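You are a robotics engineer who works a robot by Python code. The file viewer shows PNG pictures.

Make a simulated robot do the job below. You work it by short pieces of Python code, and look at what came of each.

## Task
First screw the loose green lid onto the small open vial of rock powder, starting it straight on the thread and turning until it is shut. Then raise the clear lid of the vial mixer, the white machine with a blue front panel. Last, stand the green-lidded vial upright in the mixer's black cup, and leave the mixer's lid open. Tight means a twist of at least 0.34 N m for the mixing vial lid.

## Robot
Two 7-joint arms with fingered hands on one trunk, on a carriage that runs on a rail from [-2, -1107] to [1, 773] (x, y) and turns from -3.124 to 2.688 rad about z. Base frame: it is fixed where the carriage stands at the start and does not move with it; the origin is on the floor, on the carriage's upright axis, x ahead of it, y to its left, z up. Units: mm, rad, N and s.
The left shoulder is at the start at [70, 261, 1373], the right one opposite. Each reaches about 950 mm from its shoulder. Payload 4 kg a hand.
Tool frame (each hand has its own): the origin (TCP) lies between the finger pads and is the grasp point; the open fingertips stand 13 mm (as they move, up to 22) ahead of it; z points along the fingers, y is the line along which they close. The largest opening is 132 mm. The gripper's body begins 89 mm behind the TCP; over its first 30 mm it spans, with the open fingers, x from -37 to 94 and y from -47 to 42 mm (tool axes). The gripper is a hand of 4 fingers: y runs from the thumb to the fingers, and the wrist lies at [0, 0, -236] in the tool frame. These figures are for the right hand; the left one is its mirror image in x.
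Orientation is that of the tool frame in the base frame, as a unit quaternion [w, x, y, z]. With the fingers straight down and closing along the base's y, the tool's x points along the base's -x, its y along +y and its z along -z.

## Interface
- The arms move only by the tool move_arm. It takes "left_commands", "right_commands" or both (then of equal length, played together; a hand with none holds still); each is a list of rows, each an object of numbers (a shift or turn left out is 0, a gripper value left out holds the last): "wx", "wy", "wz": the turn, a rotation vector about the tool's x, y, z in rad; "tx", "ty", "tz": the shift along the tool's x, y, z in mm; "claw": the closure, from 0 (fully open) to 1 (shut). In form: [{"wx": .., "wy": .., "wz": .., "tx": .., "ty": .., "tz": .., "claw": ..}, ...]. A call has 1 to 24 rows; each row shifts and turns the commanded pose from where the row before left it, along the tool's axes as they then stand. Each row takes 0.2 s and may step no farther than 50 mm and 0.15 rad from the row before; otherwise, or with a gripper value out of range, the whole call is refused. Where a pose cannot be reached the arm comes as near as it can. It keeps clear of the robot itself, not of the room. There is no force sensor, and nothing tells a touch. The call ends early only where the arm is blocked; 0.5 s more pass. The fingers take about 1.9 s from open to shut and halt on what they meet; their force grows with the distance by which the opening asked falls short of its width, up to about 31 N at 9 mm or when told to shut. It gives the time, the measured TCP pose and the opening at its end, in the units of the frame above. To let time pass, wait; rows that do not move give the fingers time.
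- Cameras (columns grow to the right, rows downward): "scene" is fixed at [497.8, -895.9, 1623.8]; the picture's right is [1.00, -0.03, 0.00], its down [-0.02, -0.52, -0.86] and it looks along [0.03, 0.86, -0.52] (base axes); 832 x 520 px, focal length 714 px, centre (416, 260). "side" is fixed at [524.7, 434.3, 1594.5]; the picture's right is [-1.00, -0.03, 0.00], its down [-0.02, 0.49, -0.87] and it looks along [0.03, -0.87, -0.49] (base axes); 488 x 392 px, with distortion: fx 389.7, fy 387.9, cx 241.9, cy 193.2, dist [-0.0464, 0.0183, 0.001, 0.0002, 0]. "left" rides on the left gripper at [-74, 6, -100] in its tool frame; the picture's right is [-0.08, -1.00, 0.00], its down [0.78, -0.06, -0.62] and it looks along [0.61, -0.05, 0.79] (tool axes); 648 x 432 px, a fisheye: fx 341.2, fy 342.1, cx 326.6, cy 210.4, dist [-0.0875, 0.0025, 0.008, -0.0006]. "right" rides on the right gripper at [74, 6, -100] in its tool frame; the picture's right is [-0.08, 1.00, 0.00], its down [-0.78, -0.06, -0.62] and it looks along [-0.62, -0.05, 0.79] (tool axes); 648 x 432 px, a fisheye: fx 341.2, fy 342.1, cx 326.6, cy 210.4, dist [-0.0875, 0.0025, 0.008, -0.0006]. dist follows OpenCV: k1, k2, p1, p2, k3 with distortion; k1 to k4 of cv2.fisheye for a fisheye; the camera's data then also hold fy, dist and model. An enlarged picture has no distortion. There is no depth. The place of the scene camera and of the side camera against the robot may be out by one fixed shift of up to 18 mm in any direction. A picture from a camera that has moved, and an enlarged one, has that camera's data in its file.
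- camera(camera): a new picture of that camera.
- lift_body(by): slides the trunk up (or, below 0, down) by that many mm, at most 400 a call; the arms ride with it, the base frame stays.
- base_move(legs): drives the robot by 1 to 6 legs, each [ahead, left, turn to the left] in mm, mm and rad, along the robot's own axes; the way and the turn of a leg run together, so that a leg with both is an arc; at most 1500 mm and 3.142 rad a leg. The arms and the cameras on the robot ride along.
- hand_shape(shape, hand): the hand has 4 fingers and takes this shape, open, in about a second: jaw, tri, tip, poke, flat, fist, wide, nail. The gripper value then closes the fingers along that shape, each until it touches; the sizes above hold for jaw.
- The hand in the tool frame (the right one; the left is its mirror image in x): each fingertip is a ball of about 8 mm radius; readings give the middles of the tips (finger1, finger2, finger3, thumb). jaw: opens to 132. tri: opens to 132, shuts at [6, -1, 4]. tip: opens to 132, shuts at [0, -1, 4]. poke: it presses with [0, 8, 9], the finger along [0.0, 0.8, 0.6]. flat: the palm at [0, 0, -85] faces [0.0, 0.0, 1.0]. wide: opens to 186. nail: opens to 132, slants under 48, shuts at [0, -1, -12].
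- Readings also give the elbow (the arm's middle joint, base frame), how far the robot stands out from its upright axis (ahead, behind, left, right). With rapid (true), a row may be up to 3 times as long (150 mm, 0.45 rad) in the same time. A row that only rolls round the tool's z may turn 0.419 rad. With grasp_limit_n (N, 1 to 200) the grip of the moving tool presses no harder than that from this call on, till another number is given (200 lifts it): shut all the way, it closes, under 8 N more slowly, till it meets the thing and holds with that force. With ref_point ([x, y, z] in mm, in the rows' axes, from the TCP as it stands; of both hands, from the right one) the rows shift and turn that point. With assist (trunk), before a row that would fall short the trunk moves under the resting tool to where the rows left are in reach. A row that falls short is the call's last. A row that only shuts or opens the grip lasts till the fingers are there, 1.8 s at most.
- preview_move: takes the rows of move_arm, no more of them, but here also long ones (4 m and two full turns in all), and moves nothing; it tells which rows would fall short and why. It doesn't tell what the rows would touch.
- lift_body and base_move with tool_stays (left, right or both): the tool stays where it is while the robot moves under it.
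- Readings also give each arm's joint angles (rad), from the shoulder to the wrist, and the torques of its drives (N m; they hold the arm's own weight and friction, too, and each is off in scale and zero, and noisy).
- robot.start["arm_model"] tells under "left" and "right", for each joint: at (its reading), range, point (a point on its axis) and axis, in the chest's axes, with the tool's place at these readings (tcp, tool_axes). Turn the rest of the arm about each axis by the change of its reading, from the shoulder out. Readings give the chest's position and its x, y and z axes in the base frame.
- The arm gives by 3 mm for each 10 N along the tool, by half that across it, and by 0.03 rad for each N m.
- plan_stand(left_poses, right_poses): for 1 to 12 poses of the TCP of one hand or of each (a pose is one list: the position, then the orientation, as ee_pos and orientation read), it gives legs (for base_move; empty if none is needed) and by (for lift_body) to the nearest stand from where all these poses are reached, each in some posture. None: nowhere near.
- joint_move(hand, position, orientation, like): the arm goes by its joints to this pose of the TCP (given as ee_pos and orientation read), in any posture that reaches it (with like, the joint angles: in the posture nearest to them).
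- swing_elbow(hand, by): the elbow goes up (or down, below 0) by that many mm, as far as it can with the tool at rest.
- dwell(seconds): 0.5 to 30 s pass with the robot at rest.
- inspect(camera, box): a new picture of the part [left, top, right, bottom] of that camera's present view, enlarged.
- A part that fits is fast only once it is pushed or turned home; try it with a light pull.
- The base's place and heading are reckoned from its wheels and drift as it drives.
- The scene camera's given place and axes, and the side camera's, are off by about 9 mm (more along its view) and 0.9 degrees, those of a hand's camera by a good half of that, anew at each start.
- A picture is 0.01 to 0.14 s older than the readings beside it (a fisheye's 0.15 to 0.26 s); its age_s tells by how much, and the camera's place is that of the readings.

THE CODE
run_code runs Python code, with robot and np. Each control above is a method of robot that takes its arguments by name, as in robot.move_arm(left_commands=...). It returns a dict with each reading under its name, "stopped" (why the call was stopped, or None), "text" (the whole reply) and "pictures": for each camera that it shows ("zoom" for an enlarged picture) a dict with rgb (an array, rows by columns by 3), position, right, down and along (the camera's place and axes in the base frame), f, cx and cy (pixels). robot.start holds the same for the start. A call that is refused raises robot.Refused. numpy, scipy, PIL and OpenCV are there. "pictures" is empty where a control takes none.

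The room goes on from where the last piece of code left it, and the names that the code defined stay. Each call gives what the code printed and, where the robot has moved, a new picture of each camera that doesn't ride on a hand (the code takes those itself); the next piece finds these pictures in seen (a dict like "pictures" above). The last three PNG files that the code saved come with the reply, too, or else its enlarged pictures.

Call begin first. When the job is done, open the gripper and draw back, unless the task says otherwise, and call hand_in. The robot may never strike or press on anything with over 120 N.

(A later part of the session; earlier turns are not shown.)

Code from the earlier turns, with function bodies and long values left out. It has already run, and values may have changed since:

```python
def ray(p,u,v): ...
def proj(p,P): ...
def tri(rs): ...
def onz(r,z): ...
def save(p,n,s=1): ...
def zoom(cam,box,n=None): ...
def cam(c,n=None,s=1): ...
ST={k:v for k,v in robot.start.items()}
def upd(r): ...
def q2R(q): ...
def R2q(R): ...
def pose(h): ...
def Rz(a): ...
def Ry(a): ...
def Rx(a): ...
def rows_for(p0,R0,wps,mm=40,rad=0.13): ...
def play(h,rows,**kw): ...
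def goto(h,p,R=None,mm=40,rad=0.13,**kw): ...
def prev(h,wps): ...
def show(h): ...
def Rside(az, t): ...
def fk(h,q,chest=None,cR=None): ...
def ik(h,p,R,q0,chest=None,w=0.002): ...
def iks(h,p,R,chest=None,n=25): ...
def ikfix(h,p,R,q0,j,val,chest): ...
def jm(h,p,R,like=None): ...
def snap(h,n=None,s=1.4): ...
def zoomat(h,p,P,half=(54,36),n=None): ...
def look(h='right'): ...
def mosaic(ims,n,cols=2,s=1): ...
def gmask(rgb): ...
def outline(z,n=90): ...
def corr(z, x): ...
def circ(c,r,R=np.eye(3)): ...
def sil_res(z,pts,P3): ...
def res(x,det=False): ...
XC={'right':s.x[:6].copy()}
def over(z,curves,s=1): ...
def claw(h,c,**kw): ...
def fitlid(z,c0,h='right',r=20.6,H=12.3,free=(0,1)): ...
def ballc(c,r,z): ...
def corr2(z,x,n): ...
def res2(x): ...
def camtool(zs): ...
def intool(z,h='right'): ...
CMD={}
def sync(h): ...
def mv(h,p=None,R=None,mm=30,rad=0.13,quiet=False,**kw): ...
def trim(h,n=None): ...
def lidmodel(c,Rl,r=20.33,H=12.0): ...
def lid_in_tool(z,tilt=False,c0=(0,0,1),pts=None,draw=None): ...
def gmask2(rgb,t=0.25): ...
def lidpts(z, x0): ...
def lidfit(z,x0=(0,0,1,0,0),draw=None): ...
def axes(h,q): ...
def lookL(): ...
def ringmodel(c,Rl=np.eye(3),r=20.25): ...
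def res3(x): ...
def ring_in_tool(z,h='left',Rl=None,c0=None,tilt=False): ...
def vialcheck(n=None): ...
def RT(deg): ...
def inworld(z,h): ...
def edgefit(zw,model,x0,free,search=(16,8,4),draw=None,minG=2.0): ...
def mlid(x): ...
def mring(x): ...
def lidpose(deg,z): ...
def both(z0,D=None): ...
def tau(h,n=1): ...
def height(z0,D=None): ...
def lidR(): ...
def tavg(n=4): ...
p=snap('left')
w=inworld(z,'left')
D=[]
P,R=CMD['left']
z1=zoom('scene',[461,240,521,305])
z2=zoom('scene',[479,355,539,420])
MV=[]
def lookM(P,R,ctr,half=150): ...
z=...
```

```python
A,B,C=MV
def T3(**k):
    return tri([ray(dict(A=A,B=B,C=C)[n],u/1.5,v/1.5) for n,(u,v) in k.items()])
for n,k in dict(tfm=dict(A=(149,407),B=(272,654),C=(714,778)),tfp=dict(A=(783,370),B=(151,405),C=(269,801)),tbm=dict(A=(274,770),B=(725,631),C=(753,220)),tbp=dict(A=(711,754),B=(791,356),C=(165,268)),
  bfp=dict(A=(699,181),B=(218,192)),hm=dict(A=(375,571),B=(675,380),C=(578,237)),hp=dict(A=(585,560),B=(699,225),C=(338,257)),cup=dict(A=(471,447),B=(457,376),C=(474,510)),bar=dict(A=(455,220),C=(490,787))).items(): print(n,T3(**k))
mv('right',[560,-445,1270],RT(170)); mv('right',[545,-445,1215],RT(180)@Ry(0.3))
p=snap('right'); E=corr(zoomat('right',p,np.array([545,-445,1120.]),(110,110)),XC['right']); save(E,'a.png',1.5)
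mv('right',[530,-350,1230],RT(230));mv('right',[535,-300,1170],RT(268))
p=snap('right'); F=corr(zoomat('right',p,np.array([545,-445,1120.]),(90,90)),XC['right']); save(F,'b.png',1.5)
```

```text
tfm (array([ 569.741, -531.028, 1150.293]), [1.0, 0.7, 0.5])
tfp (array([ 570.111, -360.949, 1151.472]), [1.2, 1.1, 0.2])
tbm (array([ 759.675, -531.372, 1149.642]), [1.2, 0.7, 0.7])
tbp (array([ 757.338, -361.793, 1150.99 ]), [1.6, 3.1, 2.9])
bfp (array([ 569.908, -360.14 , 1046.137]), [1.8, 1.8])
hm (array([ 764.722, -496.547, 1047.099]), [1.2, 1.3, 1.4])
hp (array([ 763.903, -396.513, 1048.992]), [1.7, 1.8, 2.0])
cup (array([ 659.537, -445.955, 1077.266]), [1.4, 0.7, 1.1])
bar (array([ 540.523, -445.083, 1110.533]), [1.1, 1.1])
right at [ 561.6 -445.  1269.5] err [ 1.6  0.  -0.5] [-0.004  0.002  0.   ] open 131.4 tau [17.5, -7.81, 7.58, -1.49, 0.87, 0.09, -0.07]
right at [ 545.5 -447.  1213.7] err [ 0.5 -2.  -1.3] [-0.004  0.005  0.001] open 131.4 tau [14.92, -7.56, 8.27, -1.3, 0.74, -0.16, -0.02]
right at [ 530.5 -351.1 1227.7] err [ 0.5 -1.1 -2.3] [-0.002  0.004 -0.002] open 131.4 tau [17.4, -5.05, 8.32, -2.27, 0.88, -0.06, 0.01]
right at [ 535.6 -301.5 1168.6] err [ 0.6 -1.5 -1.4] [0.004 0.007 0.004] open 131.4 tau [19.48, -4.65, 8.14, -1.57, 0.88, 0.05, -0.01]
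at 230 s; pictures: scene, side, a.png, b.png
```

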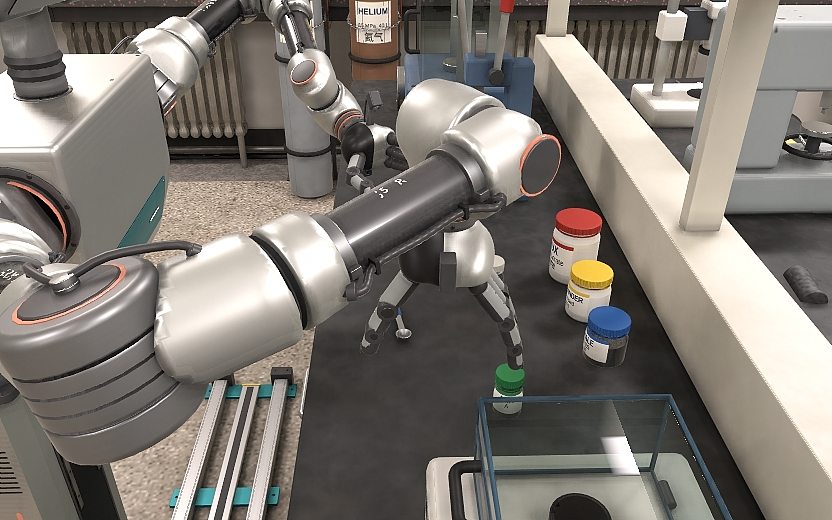

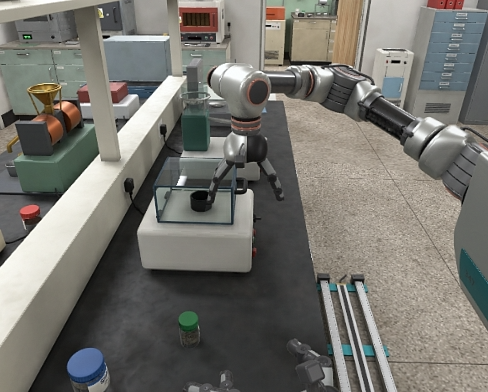

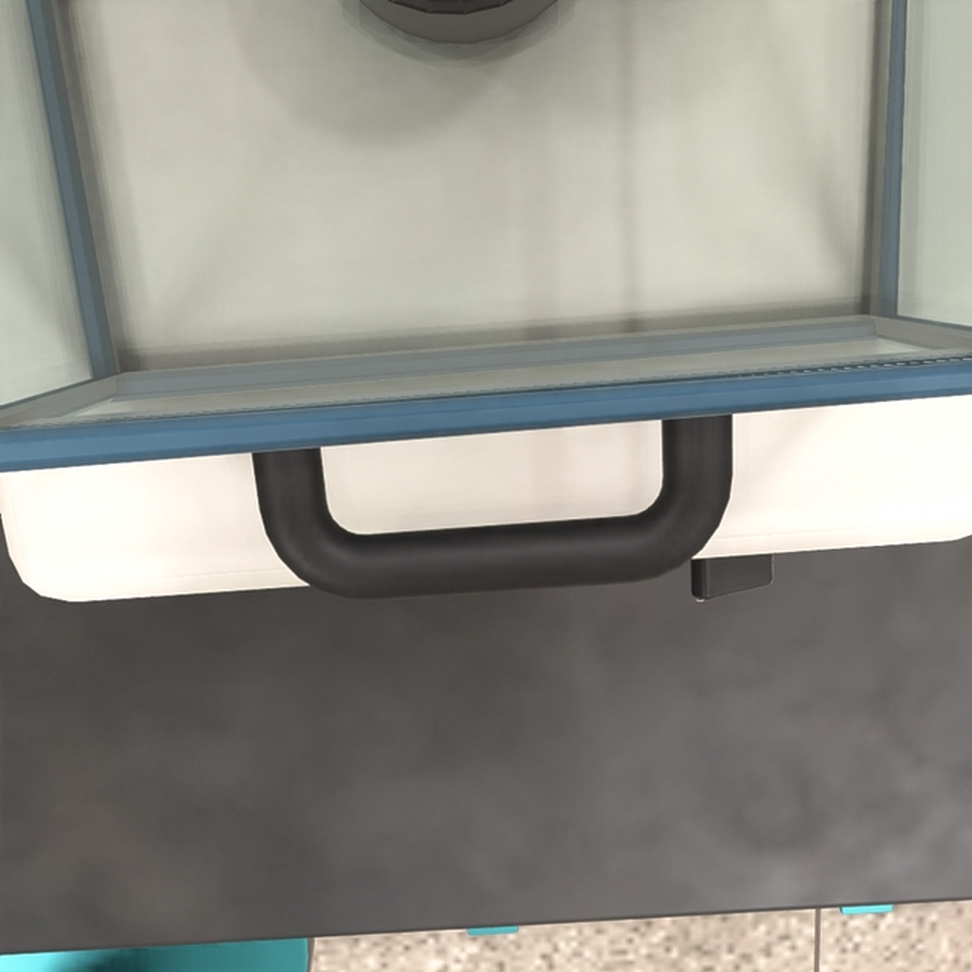

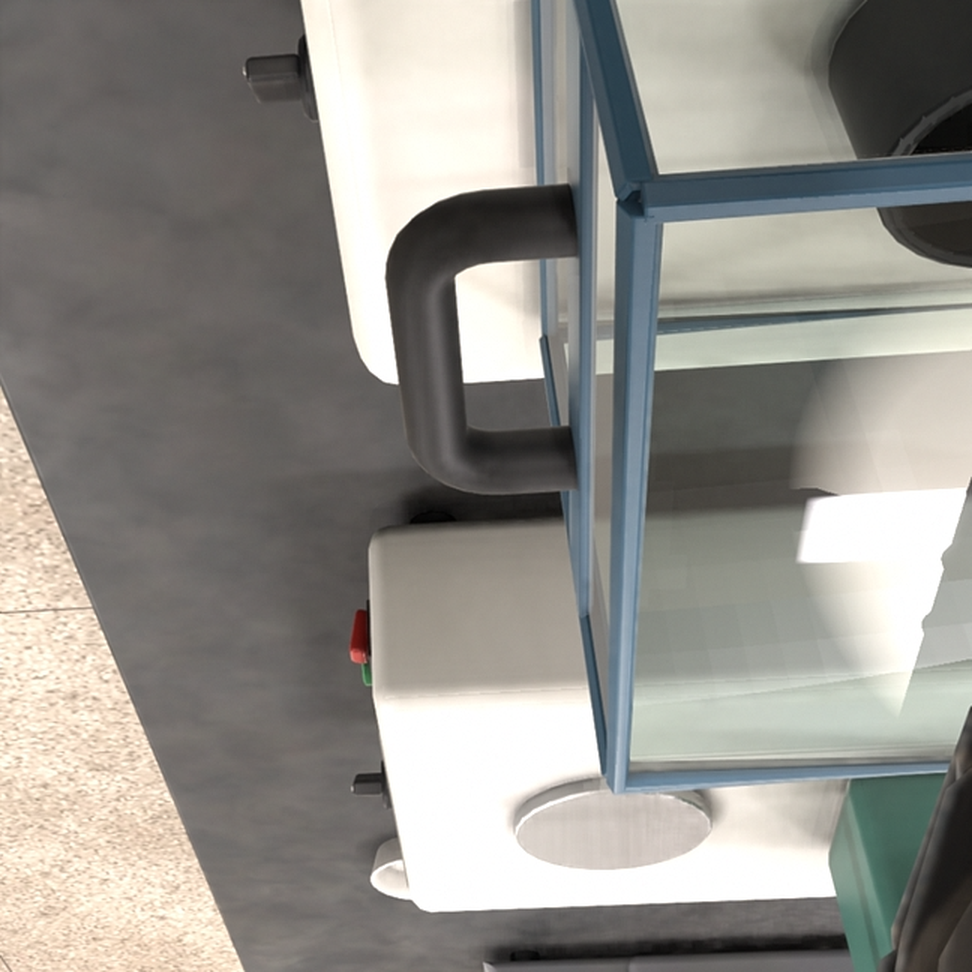

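```python
rr=lambda z,u,v: ray(z,u/1.5,v/1.5)
print('bar',tri([rr(A,455,220),rr(E,503,557),rr(F,430,355)]))
print('post+',tri([rr(A,575,290),rr(F,578,220)]),'post-',tri([rr(A,341,305),rr(F,576,458)]))
b=onz(rr(A,100,586),900); print('ledge foot',b)
def onx(r,x): o,d=r; return o+d*(x-o[0])/d[0]
t=onx(rr(A,150,776),b[0]); print('ledge top',t,'back',onz(rr(A,150,866),t[2]),'post',onz(rr(A,60,811),t[2]))
print('scene post',onz(ray(seen['scene'],682,228),t[2]+8),'side post',onz(ray(seen['side'],120,160),t[2]+8))
sd=seen['side']; 
for uv in ((132,3),(60,8)): print('shelf?',onx(ray(sd,*uv),900),onx(ray(sd,*uv),850))
HG=np.array([764.,-446,1048]); BAR=np.array([541.,-446,1110.5])
def barpos(th): return HG+Ry(np.radians(th))@(BAR-HG)
RH0=np.array([[0,0,1],[1,0,0],[0,1,0.]])
def handpose(th,phi,zb=0.5):
    R=Ry(np.radians(phi))@RH0; return barpos(th)-R[:,2]*zb,R
def phi_of(th): return np.interp(th,[0,40,70,100,110],[10,40,52,60,62])
for by,cz in ((0,1372),(-150,1372),(-150,1420)):
    ch=np.array([0,by,cz]); print(ch)
    o=iks('right',*handpose(0,10),ch,15)
    q=o[0][1]
    for th in (20,40,60,80,100):
        q,e=ik('right',*handpose(th,phi_of(th)),q,ch); print('   ',th,q,round(e,3),fk('right',q,ch)[2][3].round())
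```

```text
bar (array([ 541.26 , -446.287, 1109.53 ]), [2.3, 2.6, 1.3])
post+ (array([ 568.126, -410.133, 1110.551]), [1.0, 1.0]) post- (array([ 567.881, -480.35 , 1110.138]), [0.7, 0.7])
ledge foot [ 938.376 -721.564  900.   ]
ledge top [ 938.376 -650.884 1047.431] back [1051.674 -680.751 1047.431] post [ 974.418 -717.465 1047.431]
scene post [ 971.071  135.735 1055.431] side post [ 976.088 -745.159 1055.431]
shelf? [ 900.    -844.013 1532.527] [ 850.    -673.708 1540.784]
shelf? [ 900.    -364.445 1548.468] [ 850.    -258.031 1554.601]
[   0    0 1372]
0.46 [ 0.219  1.516 -1.056  2.05  -1.016 -0.81   2.375] [  95. -632. 1329.]
0.46 [ 1.084  1.524 -1.947  2.05  -1.015 -0.845  2.412] [ 106. -632. 1340.]
0.42 [-0.488  0.94  -0.023  2.093 -0.713 -0.427  1.578] [  -6. -561. 1163.]
0.37 [-0.42   0.69   0.408  2.104 -2.496  0.415 -2.992] [ -18. -508. 1105.]
0.22 [-0.449  0.774  0.389  2.13  -2.639  0.406 -2.778] [ -16. -530. 1127.]
0.19 [ 0.103 -0.213  0.945  2.056 -2.182  1.143  2.069] [ 126. -207. 1006.]
0.18 [-0.174  0.09   0.377  2.329  0.523 -0.83  -0.281] [  35. -306. 1003.]
0.04 [ 1.365 -0.364  1.92   2.263  0.162 -1.926 -1.844] [ 419. -156. 1288.]
    20 [ 0.329  1.599 -0.849  2.26  -0.135 -0.675  1.695] 0.0 [  94. -634. 1366.]
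    40 [ 0.83   1.331 -0.803  2.194  0.807 -1.101  0.912] 0.0 [ 166. -618. 1314.]
    60 [ 1.133  1.053 -0.852  1.864  0.992 -1.37   0.669] 0.0 [ 264. -573. 1304.]
    80 [ 1.339  0.795 -0.937  1.41   1.028 -1.447  0.462] 0.0 [ 346. -509. 1326.]
    100 [ 1.541  0.462 -1.062  0.682  1.078 -1.336  0.151] 0.0 [ 416. -403. 1377.]
[   0 -150 1372]
0.28 [ 0.194  1.067 -1.001  2.237 -0.788 -1.05   1.698] [ 126. -725. 1176.]
0.28 [ 0.075  1.004 -0.851  2.238 -0.781 -0.997  1.61 ] [ 107. -713. 1154.]
0.27 [ 0.916  1.174 -1.839  2.24  -0.771 -1.255  2.001] [ 201. -743. 1261.]
0.12 [-0.214 -0.223  0.02   2.396  0.041 -0.787 -0.251] [  23. -329. 1010.]
0.12 [-0.213 -0.229  0.024  2.397  0.046 -0.789 -0.26 ] [  24. -327. 1011.]
0.01 [-0.144 -0.391  0.536  2.247 -2.414  0.853  2.204] [  46. -284. 1021.]
    20 [ 0.559  1.085 -0.992  2.441 -0.051 -1.273  1.327] 0.0 [ 189. -728. 1214.]
    40 [ 0.937  0.944 -0.903  2.302  0.585 -1.519  1.086] 0.0 [ 274. -698. 1246.]
    60 [ 1.157  0.772 -0.902  1.97   0.8   -1.6    0.91 ] 0.0 [ 338. -654. 1276.]
    80 [ 1.318  0.587 -0.952  1.534  0.881 -1.577  0.717] 0.0 [ 389. -596. 1309.]
    100 [ 1.466  0.351 -1.035  0.942  0.936 -1.439  0.472] 0.0 [ 429. -514. 1350.]
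[   0 -150 1420]
0.41 [ 0.023  0.953 -0.849  2.106 -0.911 -0.924  1.716] [  96. -701. 1186.]
0.41 [ 0.209  1.044 -1.089  2.107 -0.905 -1.024  1.836] [ 128. -719. 1216.]
0.4 [ 0.816  1.121 -1.815  2.114 -0.856 -1.241  2.078] [ 203. -733. 1285.]
0.19 [-0.275 -0.21   0.033  2.293  0.091 -0.626 -0.28 ] [   1. -334. 1061.]
0.12 [-0.258 -0.277  0.08   2.308  0.166 -0.663 -0.401] [   9. -312. 1065.]
0.01 [-0.198 -0.391  0.518  2.112 -2.274  0.72   2.038] [  28. -283. 1071.]
    20 [ 0.377  1.021 -0.915  2.359 -0.18  -1.189  1.31 ] 0.0 [ 167. -716. 1226.]
    40 [ 0.772  0.911 -0.859  2.279  0.455 -1.464  1.058] 0.0 [ 257. -691. 1257.]
    60 [ 1.016  0.752 -0.856  1.975  0.696 -1.559  0.888] 0.0 [ 326. -648. 1286.]
    80 [ 1.199  0.575 -0.902  1.551  0.795 -1.542  0.705] 0.0 [ 381. -593. 1320.]
    100 [ 1.366  0.351 -0.982  0.972  0.861 -1.402  0.475] 0.0 [ 425. -515. 1364.]
at 230 s; pictures: none, as the robot has not moved
```

```python
mv('right',[440,-296,1200],RT(270))
r=upd(robot.lift_body(by=150)); r=upd(robot.base_move(legs=[[0,-150,0]])); print(r['text'])
sync('right'); sync('left')
q0=np.array(ST['right_joint angles'])
Pp,Rp=handpose(0,30); Pp=np.array([450,-446,1260.])
q1,e=ik('right',Pp,Rp,np.array([1.2,1.12,-1.8,2.11,0.0,-1.24,1.5])); print(q1,e)
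print(np.array([fk('right',q0+(q1-q0)*s)[0] for s in np.linspace(0,1,8)]).round().tolist())
```

```text
right at [ 443.1 -297.6 1197.6] err [ 3.1 -1.6 -2.4] [-0.001  0.004 -0.006] open 131.4 tau [14.8, -5.12, 7.44, -2.49, 0.89, 0.07, -0.1]
time_s: 236.2
left_ee_pos: [500.8, -35.2, 1300.1]
left_orientation: [0.538, 0.392, 0.679, -0.311]
left_opening: 85.1
left_shape: tip
left_fingertips: [[-22.7, 101.6, -11.9], [-0.1, 50.6, 4.6], [23.3, 102.0, -11.8], [-0.1, -51.4, 3.4]]
left_joint angles: [2.309, 1.035, -2.414, 2.485, 2.648, 0.271, 0.648]
left_joint torques: [12.68, -7.49, 7.42, -1.71, -0.78, 0.67, -0.01]
left_elbow: [240.3, 419.8, 1525.0]
right_ee_pos: [440.4, -449.7, 1349.4]
right_orientation: [-0.002, 0.707, 0.707, -0.002]
right_opening: 131.4
right_shape: jaw
right_fingertips: [[22.8, 74.0, 5.2], [0.1, 74.0, 5.2], [-22.8, 73.3, 4.7], [-0.3, -76.7, 3.6]]
right_joint angles: [2.077, 1.033, -1.698, 1.878, -1.225, 1.789, -2.276]
right_joint torques: [15.21, -4.68, 7.84, -2.06, 0.95, -0.07, -0.02]
right_elbow: [259.8, -714.2, 1503.0]
trunk travel left (down, up): [-880.0, 60.0]
robot x, y, heading: [-5.1, -145.6, -0.008]
stands out: [597.0, 218.0, 1133.0, 1167.0]
chest position: [0.2, -150.2, 1402.2]
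chest axes: [[1.0, -0.0018, 0.0], [0.0018, 1.0, 0.0009], [0.0, -0.0009, 1.0]]
[-0.189  2.442 -0.5    2.503 -0.866 -0.514  2.992] 0.35066776410742223
[[441.0, -449.0, 1348.0], [442.0, -423.0, 1290.0], [443.0, -425.0, 1263.0], [446.0, -452.0, 1255.0], [448.0, -488.0, 1257.0], [452.0, -510.0, 1266.0], [458.0, -500.0, 1271.0], [461.0, -454.0, 1259.0]]
at 236 s; pictures: scene, side
```

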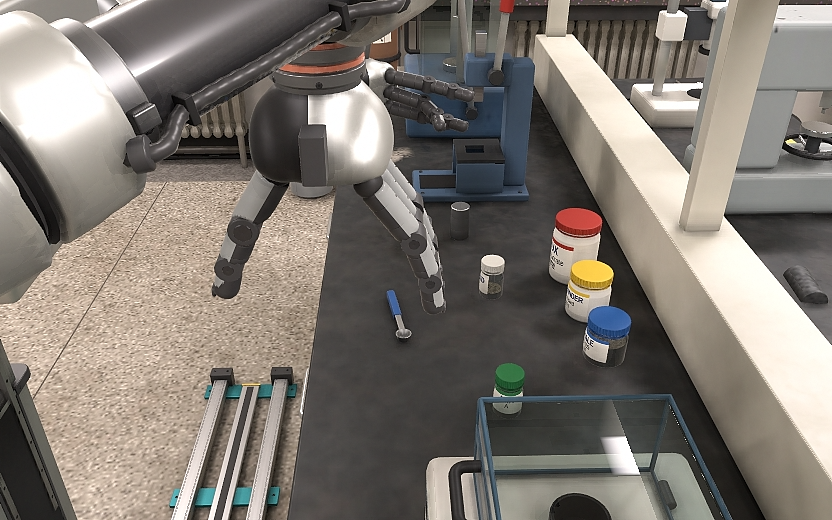

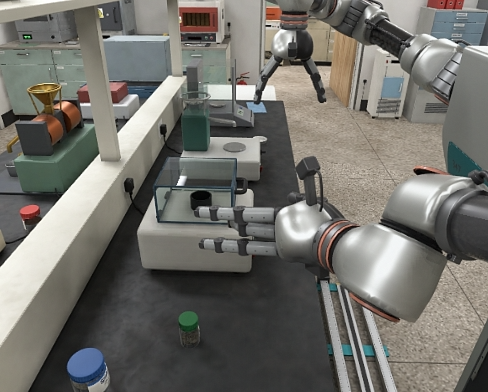

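```python
def RH(phi): return Ry(np.radians(phi))@RH0
path=[([640,-480,1350],RH(35)),([560,-560,1270],RH(15)),([490,-580,1170],RH(5)),([480,-520,1110],RH(5)),([485,-446,1112],RH(5)),handpose(0,5),handpose(20,20),handpose(40,35),handpose(70,50),handpose(100,60)]
for v in (-1.0,-1.4,-1.8):
    q=np.array([1.2,1.0,-1.2,2.0,0.3,-1.3,1.0]); print(v)
    for P,R in path:
        q,e=ikfix('right',np.array(P,float),R,q,2,v,None); print('  ',np.round(P),q,round(e,3),fk('right',q)[2][3].round())
q1,e=ikfix('right',np.array(path[0][0],float),path[0][1],np.array([1.2,1.0,-1.2,2.0,0.3,-1.3,1.0]),2,-1.4,None)
for s_ in np.linspace(0,1,8):
    P,R,pts=fk('right',q0+(q1-q0)*s_); print(P.round(),R[:,2].round(2))
```

```text
-1.0
   [ 640 -480 1350] [ 1.19   1.083 -1.     2.296  0.726 -1.422  1.097] 0.0 [ 259. -729. 1344.]
   [ 560 -560 1270] [ 0.499  1.604 -1.     2.374 -0.334 -0.807  1.823] 0.0 [  91. -785. 1397.]
   [ 490 -580 1170] [ 0.036  1.613 -1.     2.189 -1.128 -1.018  2.44 ] 0.0 [  86. -785. 1392.]
   [ 480 -520 1110] [-0.018  1.326 -1.     2.142 -1.176 -1.055  2.216] 0.0 [  84. -766. 1286.]
   [ 485 -446 1112] [ 0.009  1.082 -1.     2.196 -1.111 -1.083  1.898] 0.0 [  88. -728. 1204.]
   [ 541. -446. 1111.] [ 0.143  1.019 -1.     2.093 -1.011 -1.001  1.863] 0.0 [ 117. -715. 1189.]
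   [ 575. -446. 1183.] [ 0.431  1.066 -1.     2.357 -0.294 -1.161  1.414] 0.0 [ 169. -725. 1224.]
   [ 633. -446. 1240.] [ 0.864  0.992 -1.     2.308  0.386 -1.378  1.168] 0.0 [ 252. -709. 1268.]
   [ 746. -446. 1279.] [ 1.215  0.727 -1.     1.799  0.818 -1.504  0.868] 0.0 [ 353. -640. 1314.]
   [ 864. -446. 1257.] [ 1.402  0.349 -1.     0.962  0.886 -1.418  0.474] 0.0 [ 426. -515. 1358.]
-1.4
   [ 640 -480 1350] [ 1.521  1.166 -1.4    2.3    0.755 -1.284  1.221] 0.0 [ 244. -742. 1398.]
   [ 560 -560 1270] [ 0.906  1.596 -1.4    2.376 -0.324 -0.807  1.802] 0.0 [  89. -785. 1393.]
   [ 490 -580 1170] [ 0.446  1.605 -1.4    2.188 -1.13  -1.002  2.429] 0.0 [  82. -785. 1388.]
   [ 480 -520 1110] [ 0.336  1.366 -1.4    2.143 -1.154 -1.138  2.263] 0.0 [ 109. -770. 1303.]
   [ 485 -446 1112] [ 0.344  1.158 -1.4    2.2   -1.077 -1.231  1.998] 0.0 [ 134. -740. 1236.]
   [ 541. -446. 1111.] [ 0.468  1.104 -1.4    2.097 -0.978 -1.15   1.995] 0.0 [ 162. -730. 1230.]
   [ 575. -446. 1183.] [ 0.771  1.167 -1.4    2.352 -0.318 -1.176  1.625] 0.0 [ 195. -742. 1280.]
   [ 633. -446. 1240.] [ 1.191  1.096 -1.4    2.311  0.402 -1.264  1.358] 0.0 [ 255. -729. 1333.]
   [ 746. -446. 1279.] [ 1.492  0.832 -1.4    1.817  0.96  -1.305  1.021] 0.0 [ 343. -667. 1385.]
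   [ 864. -446. 1257.] [ 1.559  0.432 -1.4    1.003  1.188 -1.263  0.587] 0.0 [ 421. -540. 1403.]
-1.8
   [ 640 -480 1350] [ 1.865  1.181 -1.8    2.301  0.763 -1.168  1.323] 0.0 [ 234. -745. 1444.]
   [ 560 -560 1270] [ 1.311  1.594 -1.8    2.377 -0.317 -0.807  1.787] 0.0 [  88. -785. 1389.]
   [ 490 -580 1170] [ 0.855  1.604 -1.8    2.188 -1.132 -0.989  2.42 ] 0.0 [  78. -785. 1384.]
   [ 480 -520 1110] [ 0.697  1.37  -1.8    2.145 -1.134 -1.207  2.303] 0.0 [ 130. -771. 1317.]
   [ 485 -446 1112] [ 0.689  1.17  -1.8    2.204 -1.039 -1.353  2.083] 0.0 [ 174. -743. 1263.]
   [ 541. -446. 1111.] [ 0.805  1.118 -1.8    2.102 -0.938 -1.273  2.105] 0.0 [ 201. -733. 1265.]
   [ 575. -446. 1183.] [ 1.126  1.193 -1.8    2.349 -0.332 -1.191  1.784] 0.0 [ 216. -747. 1324.]
   [ 633. -446. 1240.] [ 1.534  1.121 -1.8    2.31   0.398 -1.17   1.513] 0.0 [ 258. -734. 1387.]
   [ 746. -446. 1279.] [ 1.785  0.845 -1.8    1.828  1.062 -1.111  1.141] 0.0 [ 335. -670. 1452.]
   [ 864. -446. 1257.] [ 1.739  0.439 -1.8    1.022  1.477 -1.083  0.642] 0.0 [ 416. -543. 1453.]
[ 441. -449. 1348.] [-0.  0. -1.]
[ 434. -332. 1374.] [-0.    0.5  -0.87]
[ 439. -252. 1451.] [ 0.03  0.86 -0.52]
[ 479. -230. 1536.] [ 0.2   0.97 -0.12]
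[ 552. -263. 1582.] [0.49 0.86 0.13]
[ 628. -330. 1558.] [0.79 0.6  0.1 ]
[ 666. -408. 1468.] [ 0.94  0.3  -0.19]
[ 640. -480. 1350.] [ 0.82  0.   -0.57]
at 236 s; pictures: none, as the robot has not moved
```

```python
mv('left',[520,110,1290],Rside(-0.9,0.1))
claw('right',0.6)
mv('right',[440,-450,1340],RT(170)); mv('right',[440,-450,1340],RT(60)); show('right'); show('left')
q0=np.array(ST['right_joint angles'])
qA=np.array([1.6,1.35,-1.6,2.0,-0.9,0.5,1.5])
qB,e=ikfix('right',np.array([590,-560,1290.]),RH(15),np.array([0.906,1.596,-1.4,2.376,-0.324,-0.807,1.802]),2,-1.5,None); print(qB)
for qa,qb in((q0,qA),(qA,qB)):
    for s_ in np.linspace(0,1,5):
        P,R,pts=fk('right',qa+(qb-qa)*s_); print(P.round(),R[:,2].round(2),pts[5].round(),pts[3].round())
```

```text
left at [ 519.7  112.  1290.5] err [-0.3  2.   0.5] [ 0.     0.    -0.001] open 85.1 tau [8.73, -6.9, 8.46, -0.21, -0.32, 0.2, 0.01]
right open 52.9 [[23.3, 32.5, 5.4], [0.6, 33.9, 5.4], [-23.3, 33.6, 5.9], [0.7, -36.8, 2.6]]
right at [ 440.5 -447.6 1339.9] err [ 0.5  2.4 -0.1] [ 0.     0.    -0.004] open 53.4 tau [15.17, -5.44, 7.78, -2.5, 0.86, 0.08, -0.08]
right at [ 441.2 -447.1 1338.1] err [ 1.2  2.9 -1.9] [-0.003 -0.002 -0.003] open 53.4 tau [14.71, -6.85, 7.4, -2.58, 0.95, 0.06, -0.01]
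right [ 441.2 -447.1 1338.1] [0.0, -0.499, 0.867, -0.002] open 53.4 
 tips [[23.3, 34.5, 4.5], [0.3, 34.7, 4.9], [-22.9, 34.1, 4.8], [0.7, -36.8, 2.6]] 
 q [2.328, 1.005, -2.042, 1.899, -1.154, 1.63, 1.335] 
 tau [14.71, -6.85, 7.4, -2.58, 0.95, 0.06, -0.01] elbow [244.4, -710.3, 1543.9]
left [ 520.   111.9 1290.3] [0.603, 0.323, 0.668, -0.293] open 85.1 
 tips [[-22.7, 101.6, -11.9], [-0.1, 50.6, 4.6], [23.3, 102.0, -11.8], [-0.1, -51.4, 3.4]] 
 q [1.955, 1.566, -2.039, 2.316, 2.831, -0.15, 0.243] 
 tau [8.25, -6.63, 8.88, 0.07, -0.26, 0.29, 0.01] elbow [105.0, 484.4, 1400.8]
[ 1.116  1.535 -1.5    2.332 -0.17  -0.802  1.686]
[ 442. -448. 1339.] [ 0. -0. -1.] [ 441. -447. 1576.] [ 241. -710. 1544.]
[ 463. -393. 1317.] [ 0.07  0.32 -0.94] [ 447. -470. 1540.] [ 241. -727. 1499.]
[ 488. -357. 1318.] [ 0.17  0.59 -0.79] [ 448. -496. 1505.] [ 229. -743. 1459.]
[ 520. -348. 1333.] [ 0.33  0.74 -0.59] [ 443. -524. 1472.] [ 209. -756. 1426.]
[ 555. -371. 1352.] [ 0.52  0.76 -0.38] [ 432. -552. 1442.] [ 181. -767. 1403.]
[ 555. -371. 1352.] [ 0.52  0.76 -0.38] [ 432. -552. 1442.] [ 181. -767. 1403.]
[ 573. -383. 1374.] [ 0.67  0.72 -0.18] [ 416. -554. 1417.] [ 164. -772. 1392.]
[ 594. -425. 1374.] [ 0.83  0.56 -0.08] [ 399. -556. 1393.] [ 146. -776. 1385.]
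[ 605. -488. 1344.] [ 0.95  0.3  -0.11] [ 381. -559. 1371.] [ 127. -779. 1382.]
[ 590. -560. 1290.] [ 0.97  0.   -0.26] [ 362. -560. 1351.] [ 110. -781. 1383.]
at 247 s; pictures: scene, side
```

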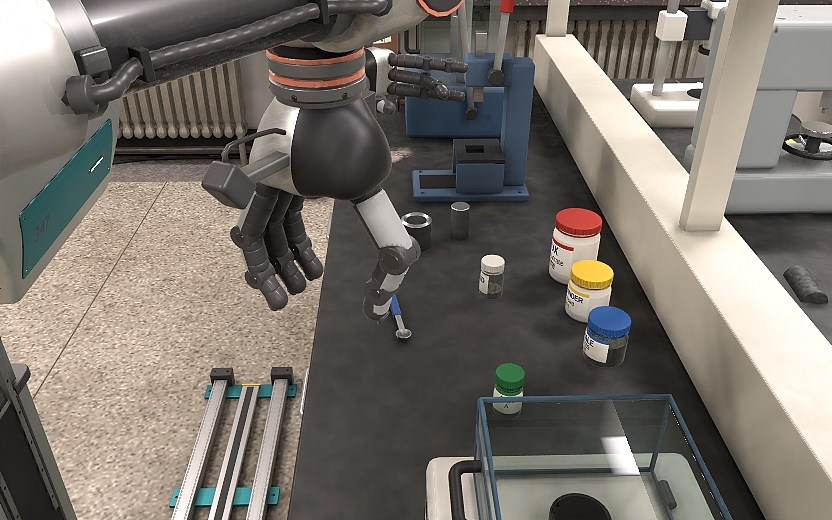

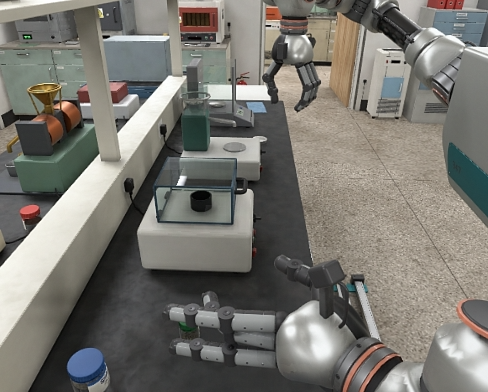

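```python
P,R,_=fk('right',qA); jm('right',P,R,qA)
jm('right',[590,-560,1290],RH(15),qB); sync('right')
print(prev('right',[([490,-580,1200],RH(5)),([470,-520,1115],RH(5)),([475,-446,1115],RH(5))]+[handpose(*a) for a in((0,5),(10,12),(20,20),(30,28),(40,35),(55,43),(70,50),(85,55),(100,60),(110,60))]))
```

```text
right [ 555.1 -370.1 1351.9] [0.381, -0.131, 0.82, 0.406] open 53.4 
 tips [[23.3, 34.5, 4.5], [0.3, 34.7, 4.9], [-22.9, 34.1, 4.8], [0.7, -36.8, 2.6]] 
 q [1.609, 1.351, -1.611, 2.0, -0.895, 0.499, 1.496] 
 tau [13.48, -0.24, 9.05, 0.6, 0.96, -0.71, -0.01] elbow [183.9, -767.6, 1406.1]
right [ 590.4 -559.8 1289.5] [0.431, 0.558, 0.563, 0.431] open 53.4 
 tips [[23.3, 34.5, 4.5], [0.3, 34.7, 4.9], [-22.9, 34.1, 4.8], [0.7, -36.8, 2.6]] 
 q [1.213, 1.539, -1.599, 2.332, -0.175, -0.796, 1.689] 
 tau [9.39, 5.18, 8.02, 2.68, -0.66, -0.14, -0.04] elbow [109.7, -783.2, 1385.4]
every row is in reach
right fingertips at the last pose, as now bent (base frame): [[931.0, -425.0, 1250.0], [931.0, -448.0, 1249.0], [931.0, -471.0, 1249.0], [868.0, -447.0, 1216.0]]
at 251 s; pictures: scene, side
```

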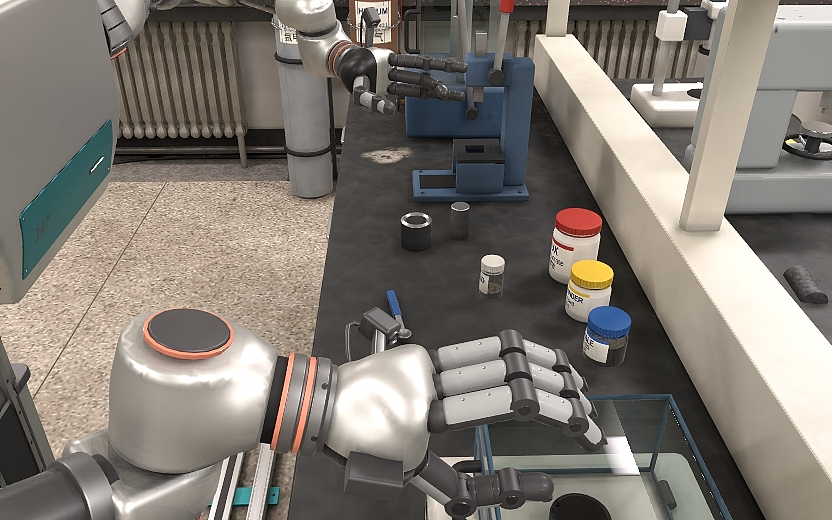

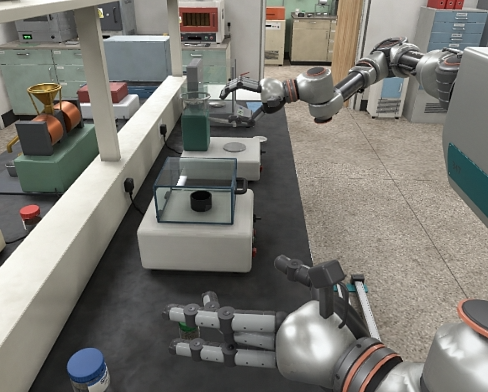

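```python
print('front top edge',onz(rr(A,107,92),1042),onz(rr(A,797,40),1042))
claw('right',0.72)
mv('right',[490,-580,1200],RH(5)); mv('right',[465,-520,1130],RH(8))
Pg,Rg=handpose(0,12)
mv('right',Pg-Rg[:,2]*65,Rg,mm=20); show('right')
p=snap('right','a.png'); z=zoomat('right',p,BAR,(150,150)); zc_=corr(z,XC['right'])
def seg(a,b,n=20): return np.linspace(np.array(a,float),np.array(b,float),n)
cv=[seg(BAR+[0,-25,0],BAR+[0,25,0]),seg([541,-410,1110.5],[568,-410,1110.5]),seg([541,-481,1110.5],[568,-481,1110.5]),seg([570,-531,1151],[570,-361,1151],60),seg([570,-361,1046],[570,-361,1151],40)]
save(dict(rgb=over(zc_,cv,1.5)),'b.png'); zoom('side',[190,150,350,280],'c.png');
```

```text
front top edge [ 521.94  -556.839 1042.   ] [ 522.544 -331.041 1042.   ]
right open 34.9 [[23.5, 26.1, 5.8], [0.5, 26.5, 5.8], [-23.5, 26.9, 6.2], [-0.4, -28.4, 3.7]]
right at [ 487.5 -577.9 1199.2] err [-2.5  2.1 -0.8] [ 0.009  0.006 -0.005] open 36.3 tau [5.26, 9.58, 5.97, 3.63, -0.15, -0.61, -0.05]
right at [ 463.8 -519.6 1129.9] err [-1.2  0.4 -0.1] [ 0.01  -0.001 -0.007] open 36.3 tau [6.8, 10.54, 4.55, 5.24, -0.49, -0.5, -0.06]
right at [ 477.8 -444.5 1124.4] err [0.869 1.5   0.282] [ 0.004  0.003 -0.004] open 36.3 tau [8.46, 7.77, 4.57, 5.86, -0.88, -0.37, -0.06]
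right [ 477.8 -444.5 1124.4] [0.444, 0.552, 0.548, 0.444] open 36.3 
 tips [[22.9, 25.8, 4.7], [0.5, 26.5, 5.8], [-23.0, 26.1, 5.6], [-0.4, -28.4, 3.7]] 
 q [0.86, 1.218, -1.953, 2.344, -0.874, -1.361, 2.016] 
 tau [8.46, 7.77, 4.57, 5.86, -0.88, -0.37, -0.06] elbow [180.1, -750.5, 1290.6]
at 257 s; pictures: scene, side, a.png, b.png, c.png
```

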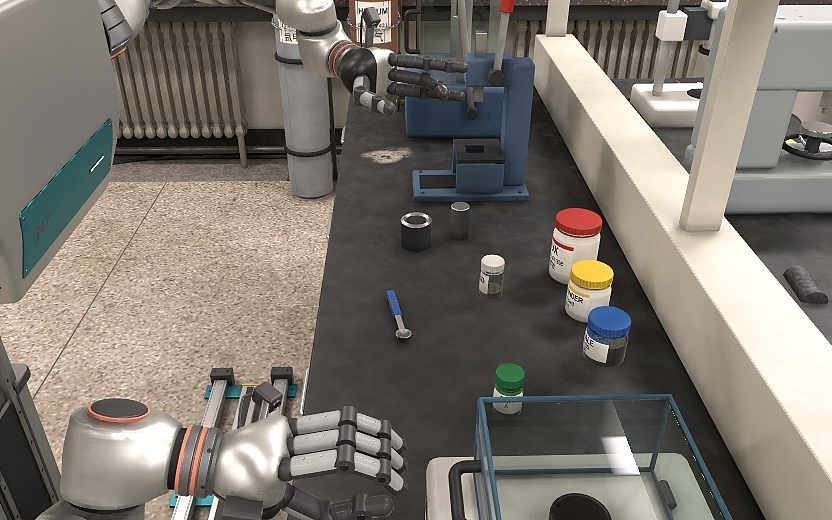

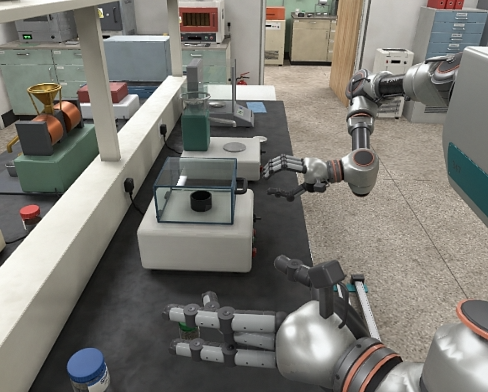

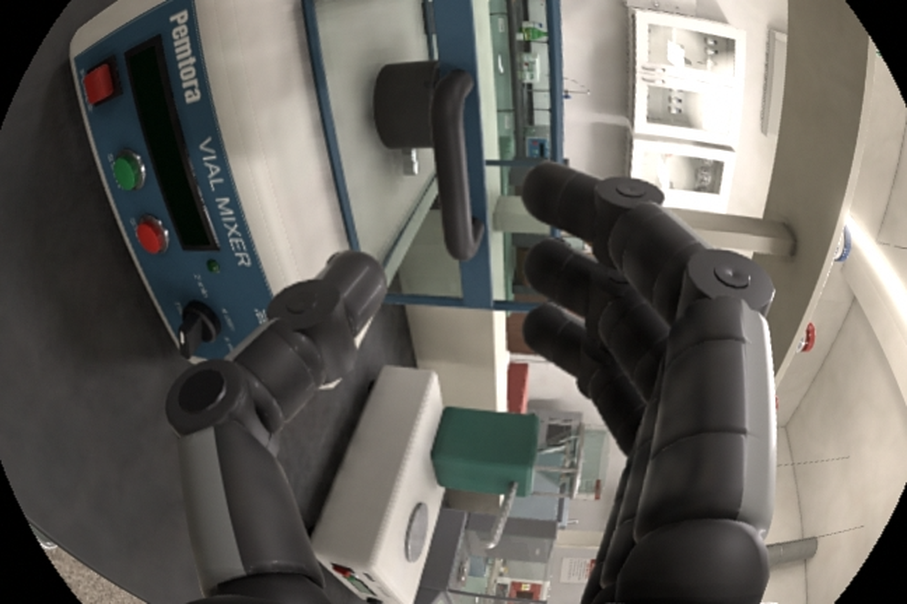

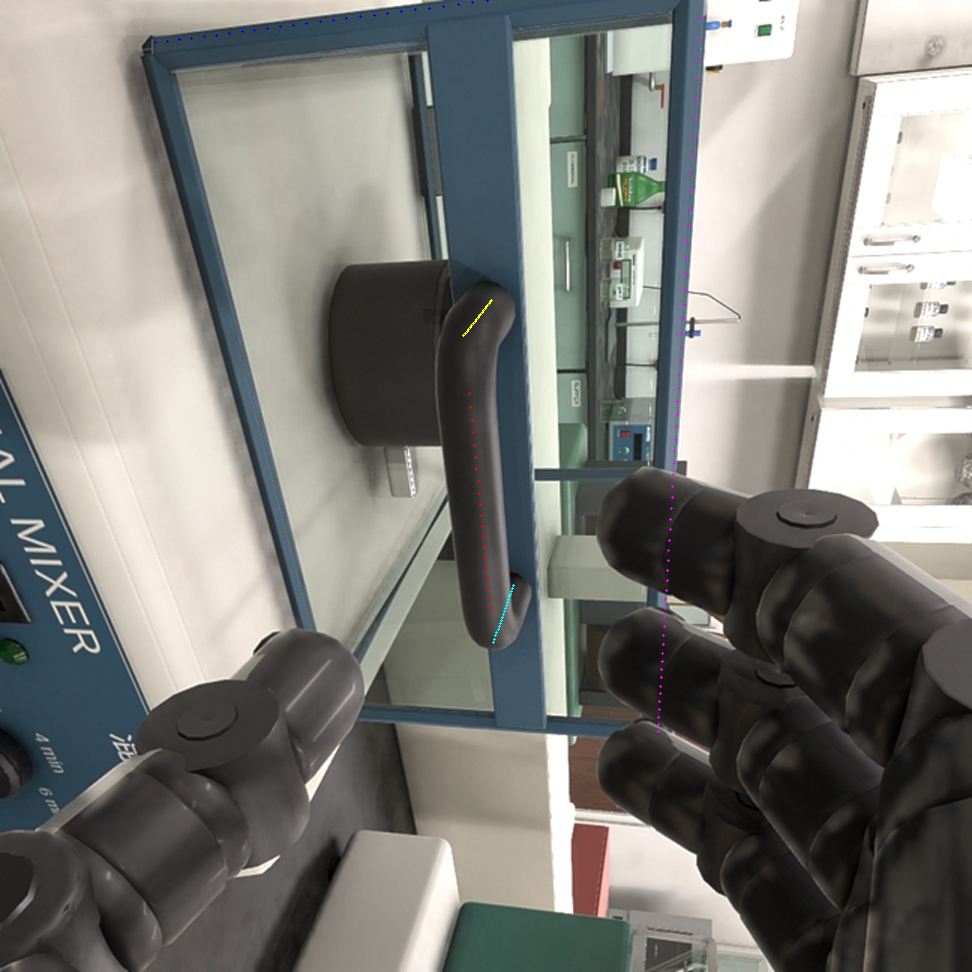

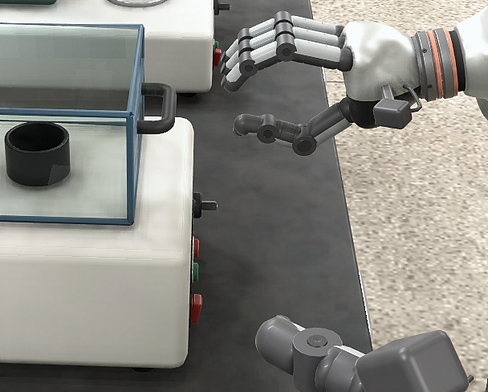

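```python
mv('right',Pg-Rg[:,2]*25,Rg,mm=15); trim('right',2)
mv('right',Pg,Rg,mm=8); show('right')
z0=zoom('right',[215,90,435,310])
claw('right',1.0,grasp_limit_n=10); upd(robot.dwell(seconds=1.0)); show('right')
z1=zoom('right',[215,90,435,310]); mosaic([z0['rgb'],z1['rgb']],'a.png',2,1.1)
zoom('side',[210,155,290,235],'b.png'); print(tavg(2)[0])
```

```text
right at [ 516.8 -445.7 1117.4] err [0.743 0.3   1.598] [ 0.004  0.003 -0.004] open 36.3 tau [9.89, 7.71, 5.42, 5.84, -0.86, -0.36, -0.07]
trim [ 0.806  0.9    0.94   0.004  0.003 -0.004]
right at [ 540.1 -445.4 1111.6] err [-0.411  0.6    0.996] [ 0.004  0.003 -0.004] open 36.3 tau [10.34, 6.71, 5.76, 5.24, -0.82, -0.39, -0.04]
right [ 540.1 -445.4 1111.6] [0.444, 0.552, 0.548, 0.444] open 36.3 
 tips [[22.9, 25.8, 4.7], [0.5, 26.5, 5.8], [-23.0, 26.1, 5.6], [-0.4, -28.4, 3.7]] 
 q [0.946, 1.152, -1.911, 2.199, -0.763, -1.255, 2.046] 
 tau [10.34, 6.71, 5.76, 5.24, -0.82, -0.39, -0.04] elbow [209.6, -736.3, 1287.5]
right open 7.5 [[23.1, 9.9, 5.4], [-0.1, 9.8, 6.1], [-23.5, 11.0, 5.3], [-0.2, -15.4, 4.7]]
right [ 539.8 -445.5 1111.8] [0.444, 0.552, 0.548, 0.444] open 6.8 
 tips [[23.1, 9.9, 5.4], [-0.1, 9.8, 6.1], [-23.5, 11.0, 5.3], [0.2, -13.8, 4.4]] 
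 q [0.946, 1.152, -1.911, 2.199, -0.763, -1.257, 2.044] 
 tau [10.81, 6.83, 5.38, 5.39, -0.85, -0.35, 0.0] elbow [209.6, -736.3, 1287.5]
[10.805  7.055  5.455  5.235 -0.855 -0.375 -0.025]
at 263 s; pictures: scene, side, a.png, b.png
```

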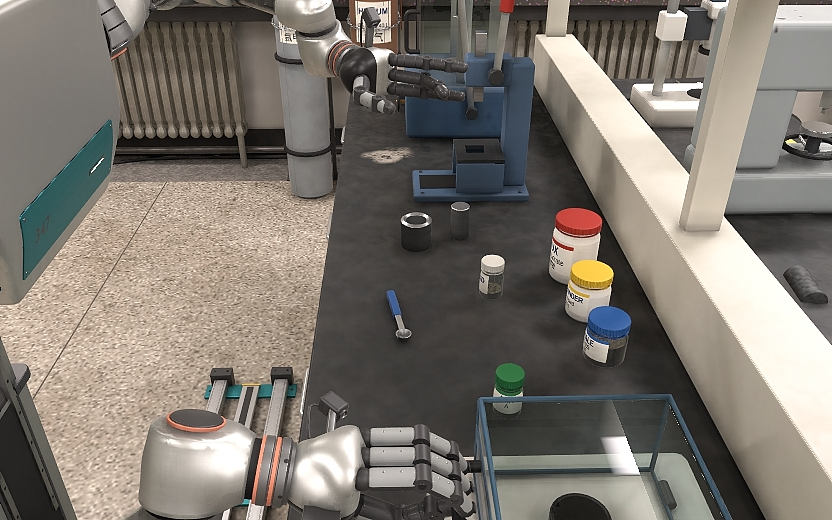

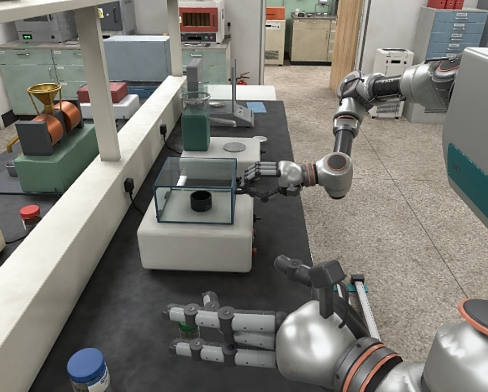

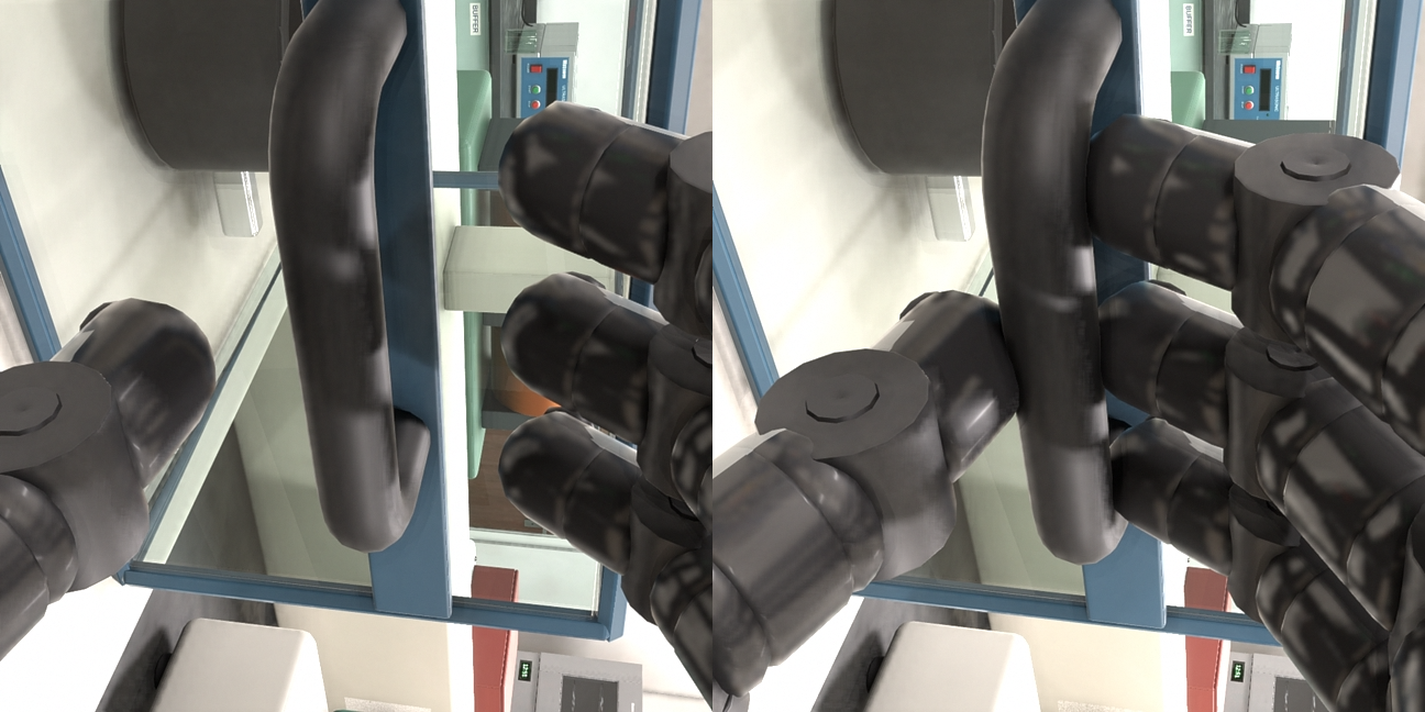

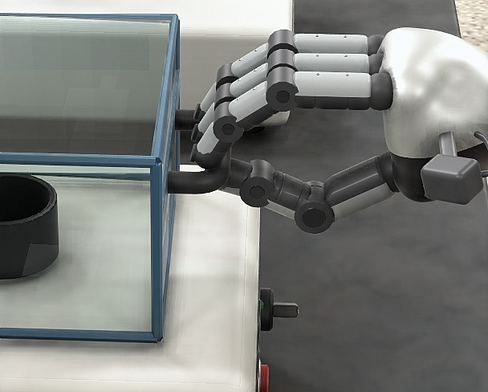

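```python
GD=[([0.946,1.152,-1.911,2.199,-0.763,-1.255,2.046],(-0.82,-0.39)),([1.213,1.539,-1.599,2.332,-0.175,-0.796,1.689],(-0.66,-0.14)),([1.609,1.351,-1.611,2.0,-0.895,0.499,1.496],(0.96,-0.71)),([2.328,1.005,-2.042,1.899,-1.154,1.63,1.335],(0.95,0.06)),([2.014,0.799,-1.693,0.887,-1.48,1.621,-1.492],(0.8,-0.28)),([0.86,1.218,-1.953,2.344,-0.874,-1.361,2.016],(-0.88,-0.37)),([1.531,0.363,-1.665,1.107,-1.555,1.457,-1.958],(0.88,0.02))]
def greg(q):
    P,R,pts=fk('right',q); ax=axes('right',q); up=np.array([0,0,9.81])
    return np.array([[ax[i]@np.cross((pts[5]-pts[i])/1000,up),ax[i]@np.cross(R[:,2],up),i==4,i==5] for i in(4,5)],float)
gp,*_=np.linalg.lstsq(np.vstack([greg(q) for q,t in GD]),np.concatenate([t for q,t in GD]),rcond=None); print(gp,[ (greg(q)@gp-t).round(2).tolist() for q,t in GD])
def fside():
    q=ST['right_joint angles']; P,R,pts=fk('right',q); ax=axes('right',q); t=tau('right')[4:6]-greg(q)@gp
    J=np.array([[ax[i]@np.cross((P-pts[i])/1000,R[:,k]) for k in(0,1)] for i in(4,5)])
    return np.linalg.solve(J,t)   # force the hand exerts, tool x,y
Pc,Rc=CMD['right']; BT=np.array([0,-1.2,0.7])
BAR=Pc+Rc@BT; print(BAR,fside())
def hp(th):
    R=RH(np.interp(th,[0,20,40,60,80,100,115],[12,26,40,50,56,60,62])); return barpos(th)-R@BT,R
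TH_=0
def swing(to,step=2.5):
    global TH_
    n=int(np.ceil(abs(to-TH_)/step)); wps=[hp(t) for t in np.linspace(TH_,to,n+1)[1:]]
    r=play('right',rows_for(*CMD['right'],wps)); CMD['right']=wps[-1]; TH_=to
    upd(robot.dwell(seconds=0.5)); P,R=pose('right')
    print(to,'err',(P-wps[-1][0]).round(1),'F',fside().round(1),'open',ST['right_opening'],ST['right_fingertips'][1::2],'tau',tau('right'))
    return r
IM=[]
for t in (3,10,20,30):
    swing(t)
    if np.abs(fside()).max()>12: break
zoom('side',[140,100,300,240],'a.png'); snap('right','b.png');
```

```text
[1.289 0.101 0.078 0.018] [[0.02, -0.03], [-0.03, 0.04], [0.05, 0.05], [-0.06, -0.04], [0.02, 0.01], [-0.0, -0.02], [0.01, -0.0]]
[ 540.946 -446.    1109.285] [0.273 0.15 ]
3 err [-1.6 -0.5  1.1] F [0.1 2.1] open 6.7 [[-0.1, 9.8, 6.1], [0.0, -14.3, 4.2]] tau [11.36  6.39  6.25  5.47 -1.26 -0.55 -0.02]
10 err [-1.1 -1.9  0.7] F [-0.3  2.9] open 6.9 [[-0.1, 9.8, 6.1], [0.0, -14.3, 4.2]] tau [12.18  6.33  6.82  5.72 -1.5  -0.53 -0.03]
20 err [-0.4 -0.3  0.7] F [-0.5  4. ] open 6.6 [[-0.1, 9.8, 6.1], [0.3, -13.4, 4.6]] tau [13.35  4.65  8.2   4.85 -1.89 -0.34  0.02]
30 err [-0.3 -0.1  0.6] F [-0.   3.3] open 6.8 [[-0.1, 9.8, 6.1], [0.3, -13.4, 4.6]] tau [15.26  3.19  9.    3.21 -1.85  0.04 -0.01]
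at 270 s; pictures: scene, side, a.png, b.png
```

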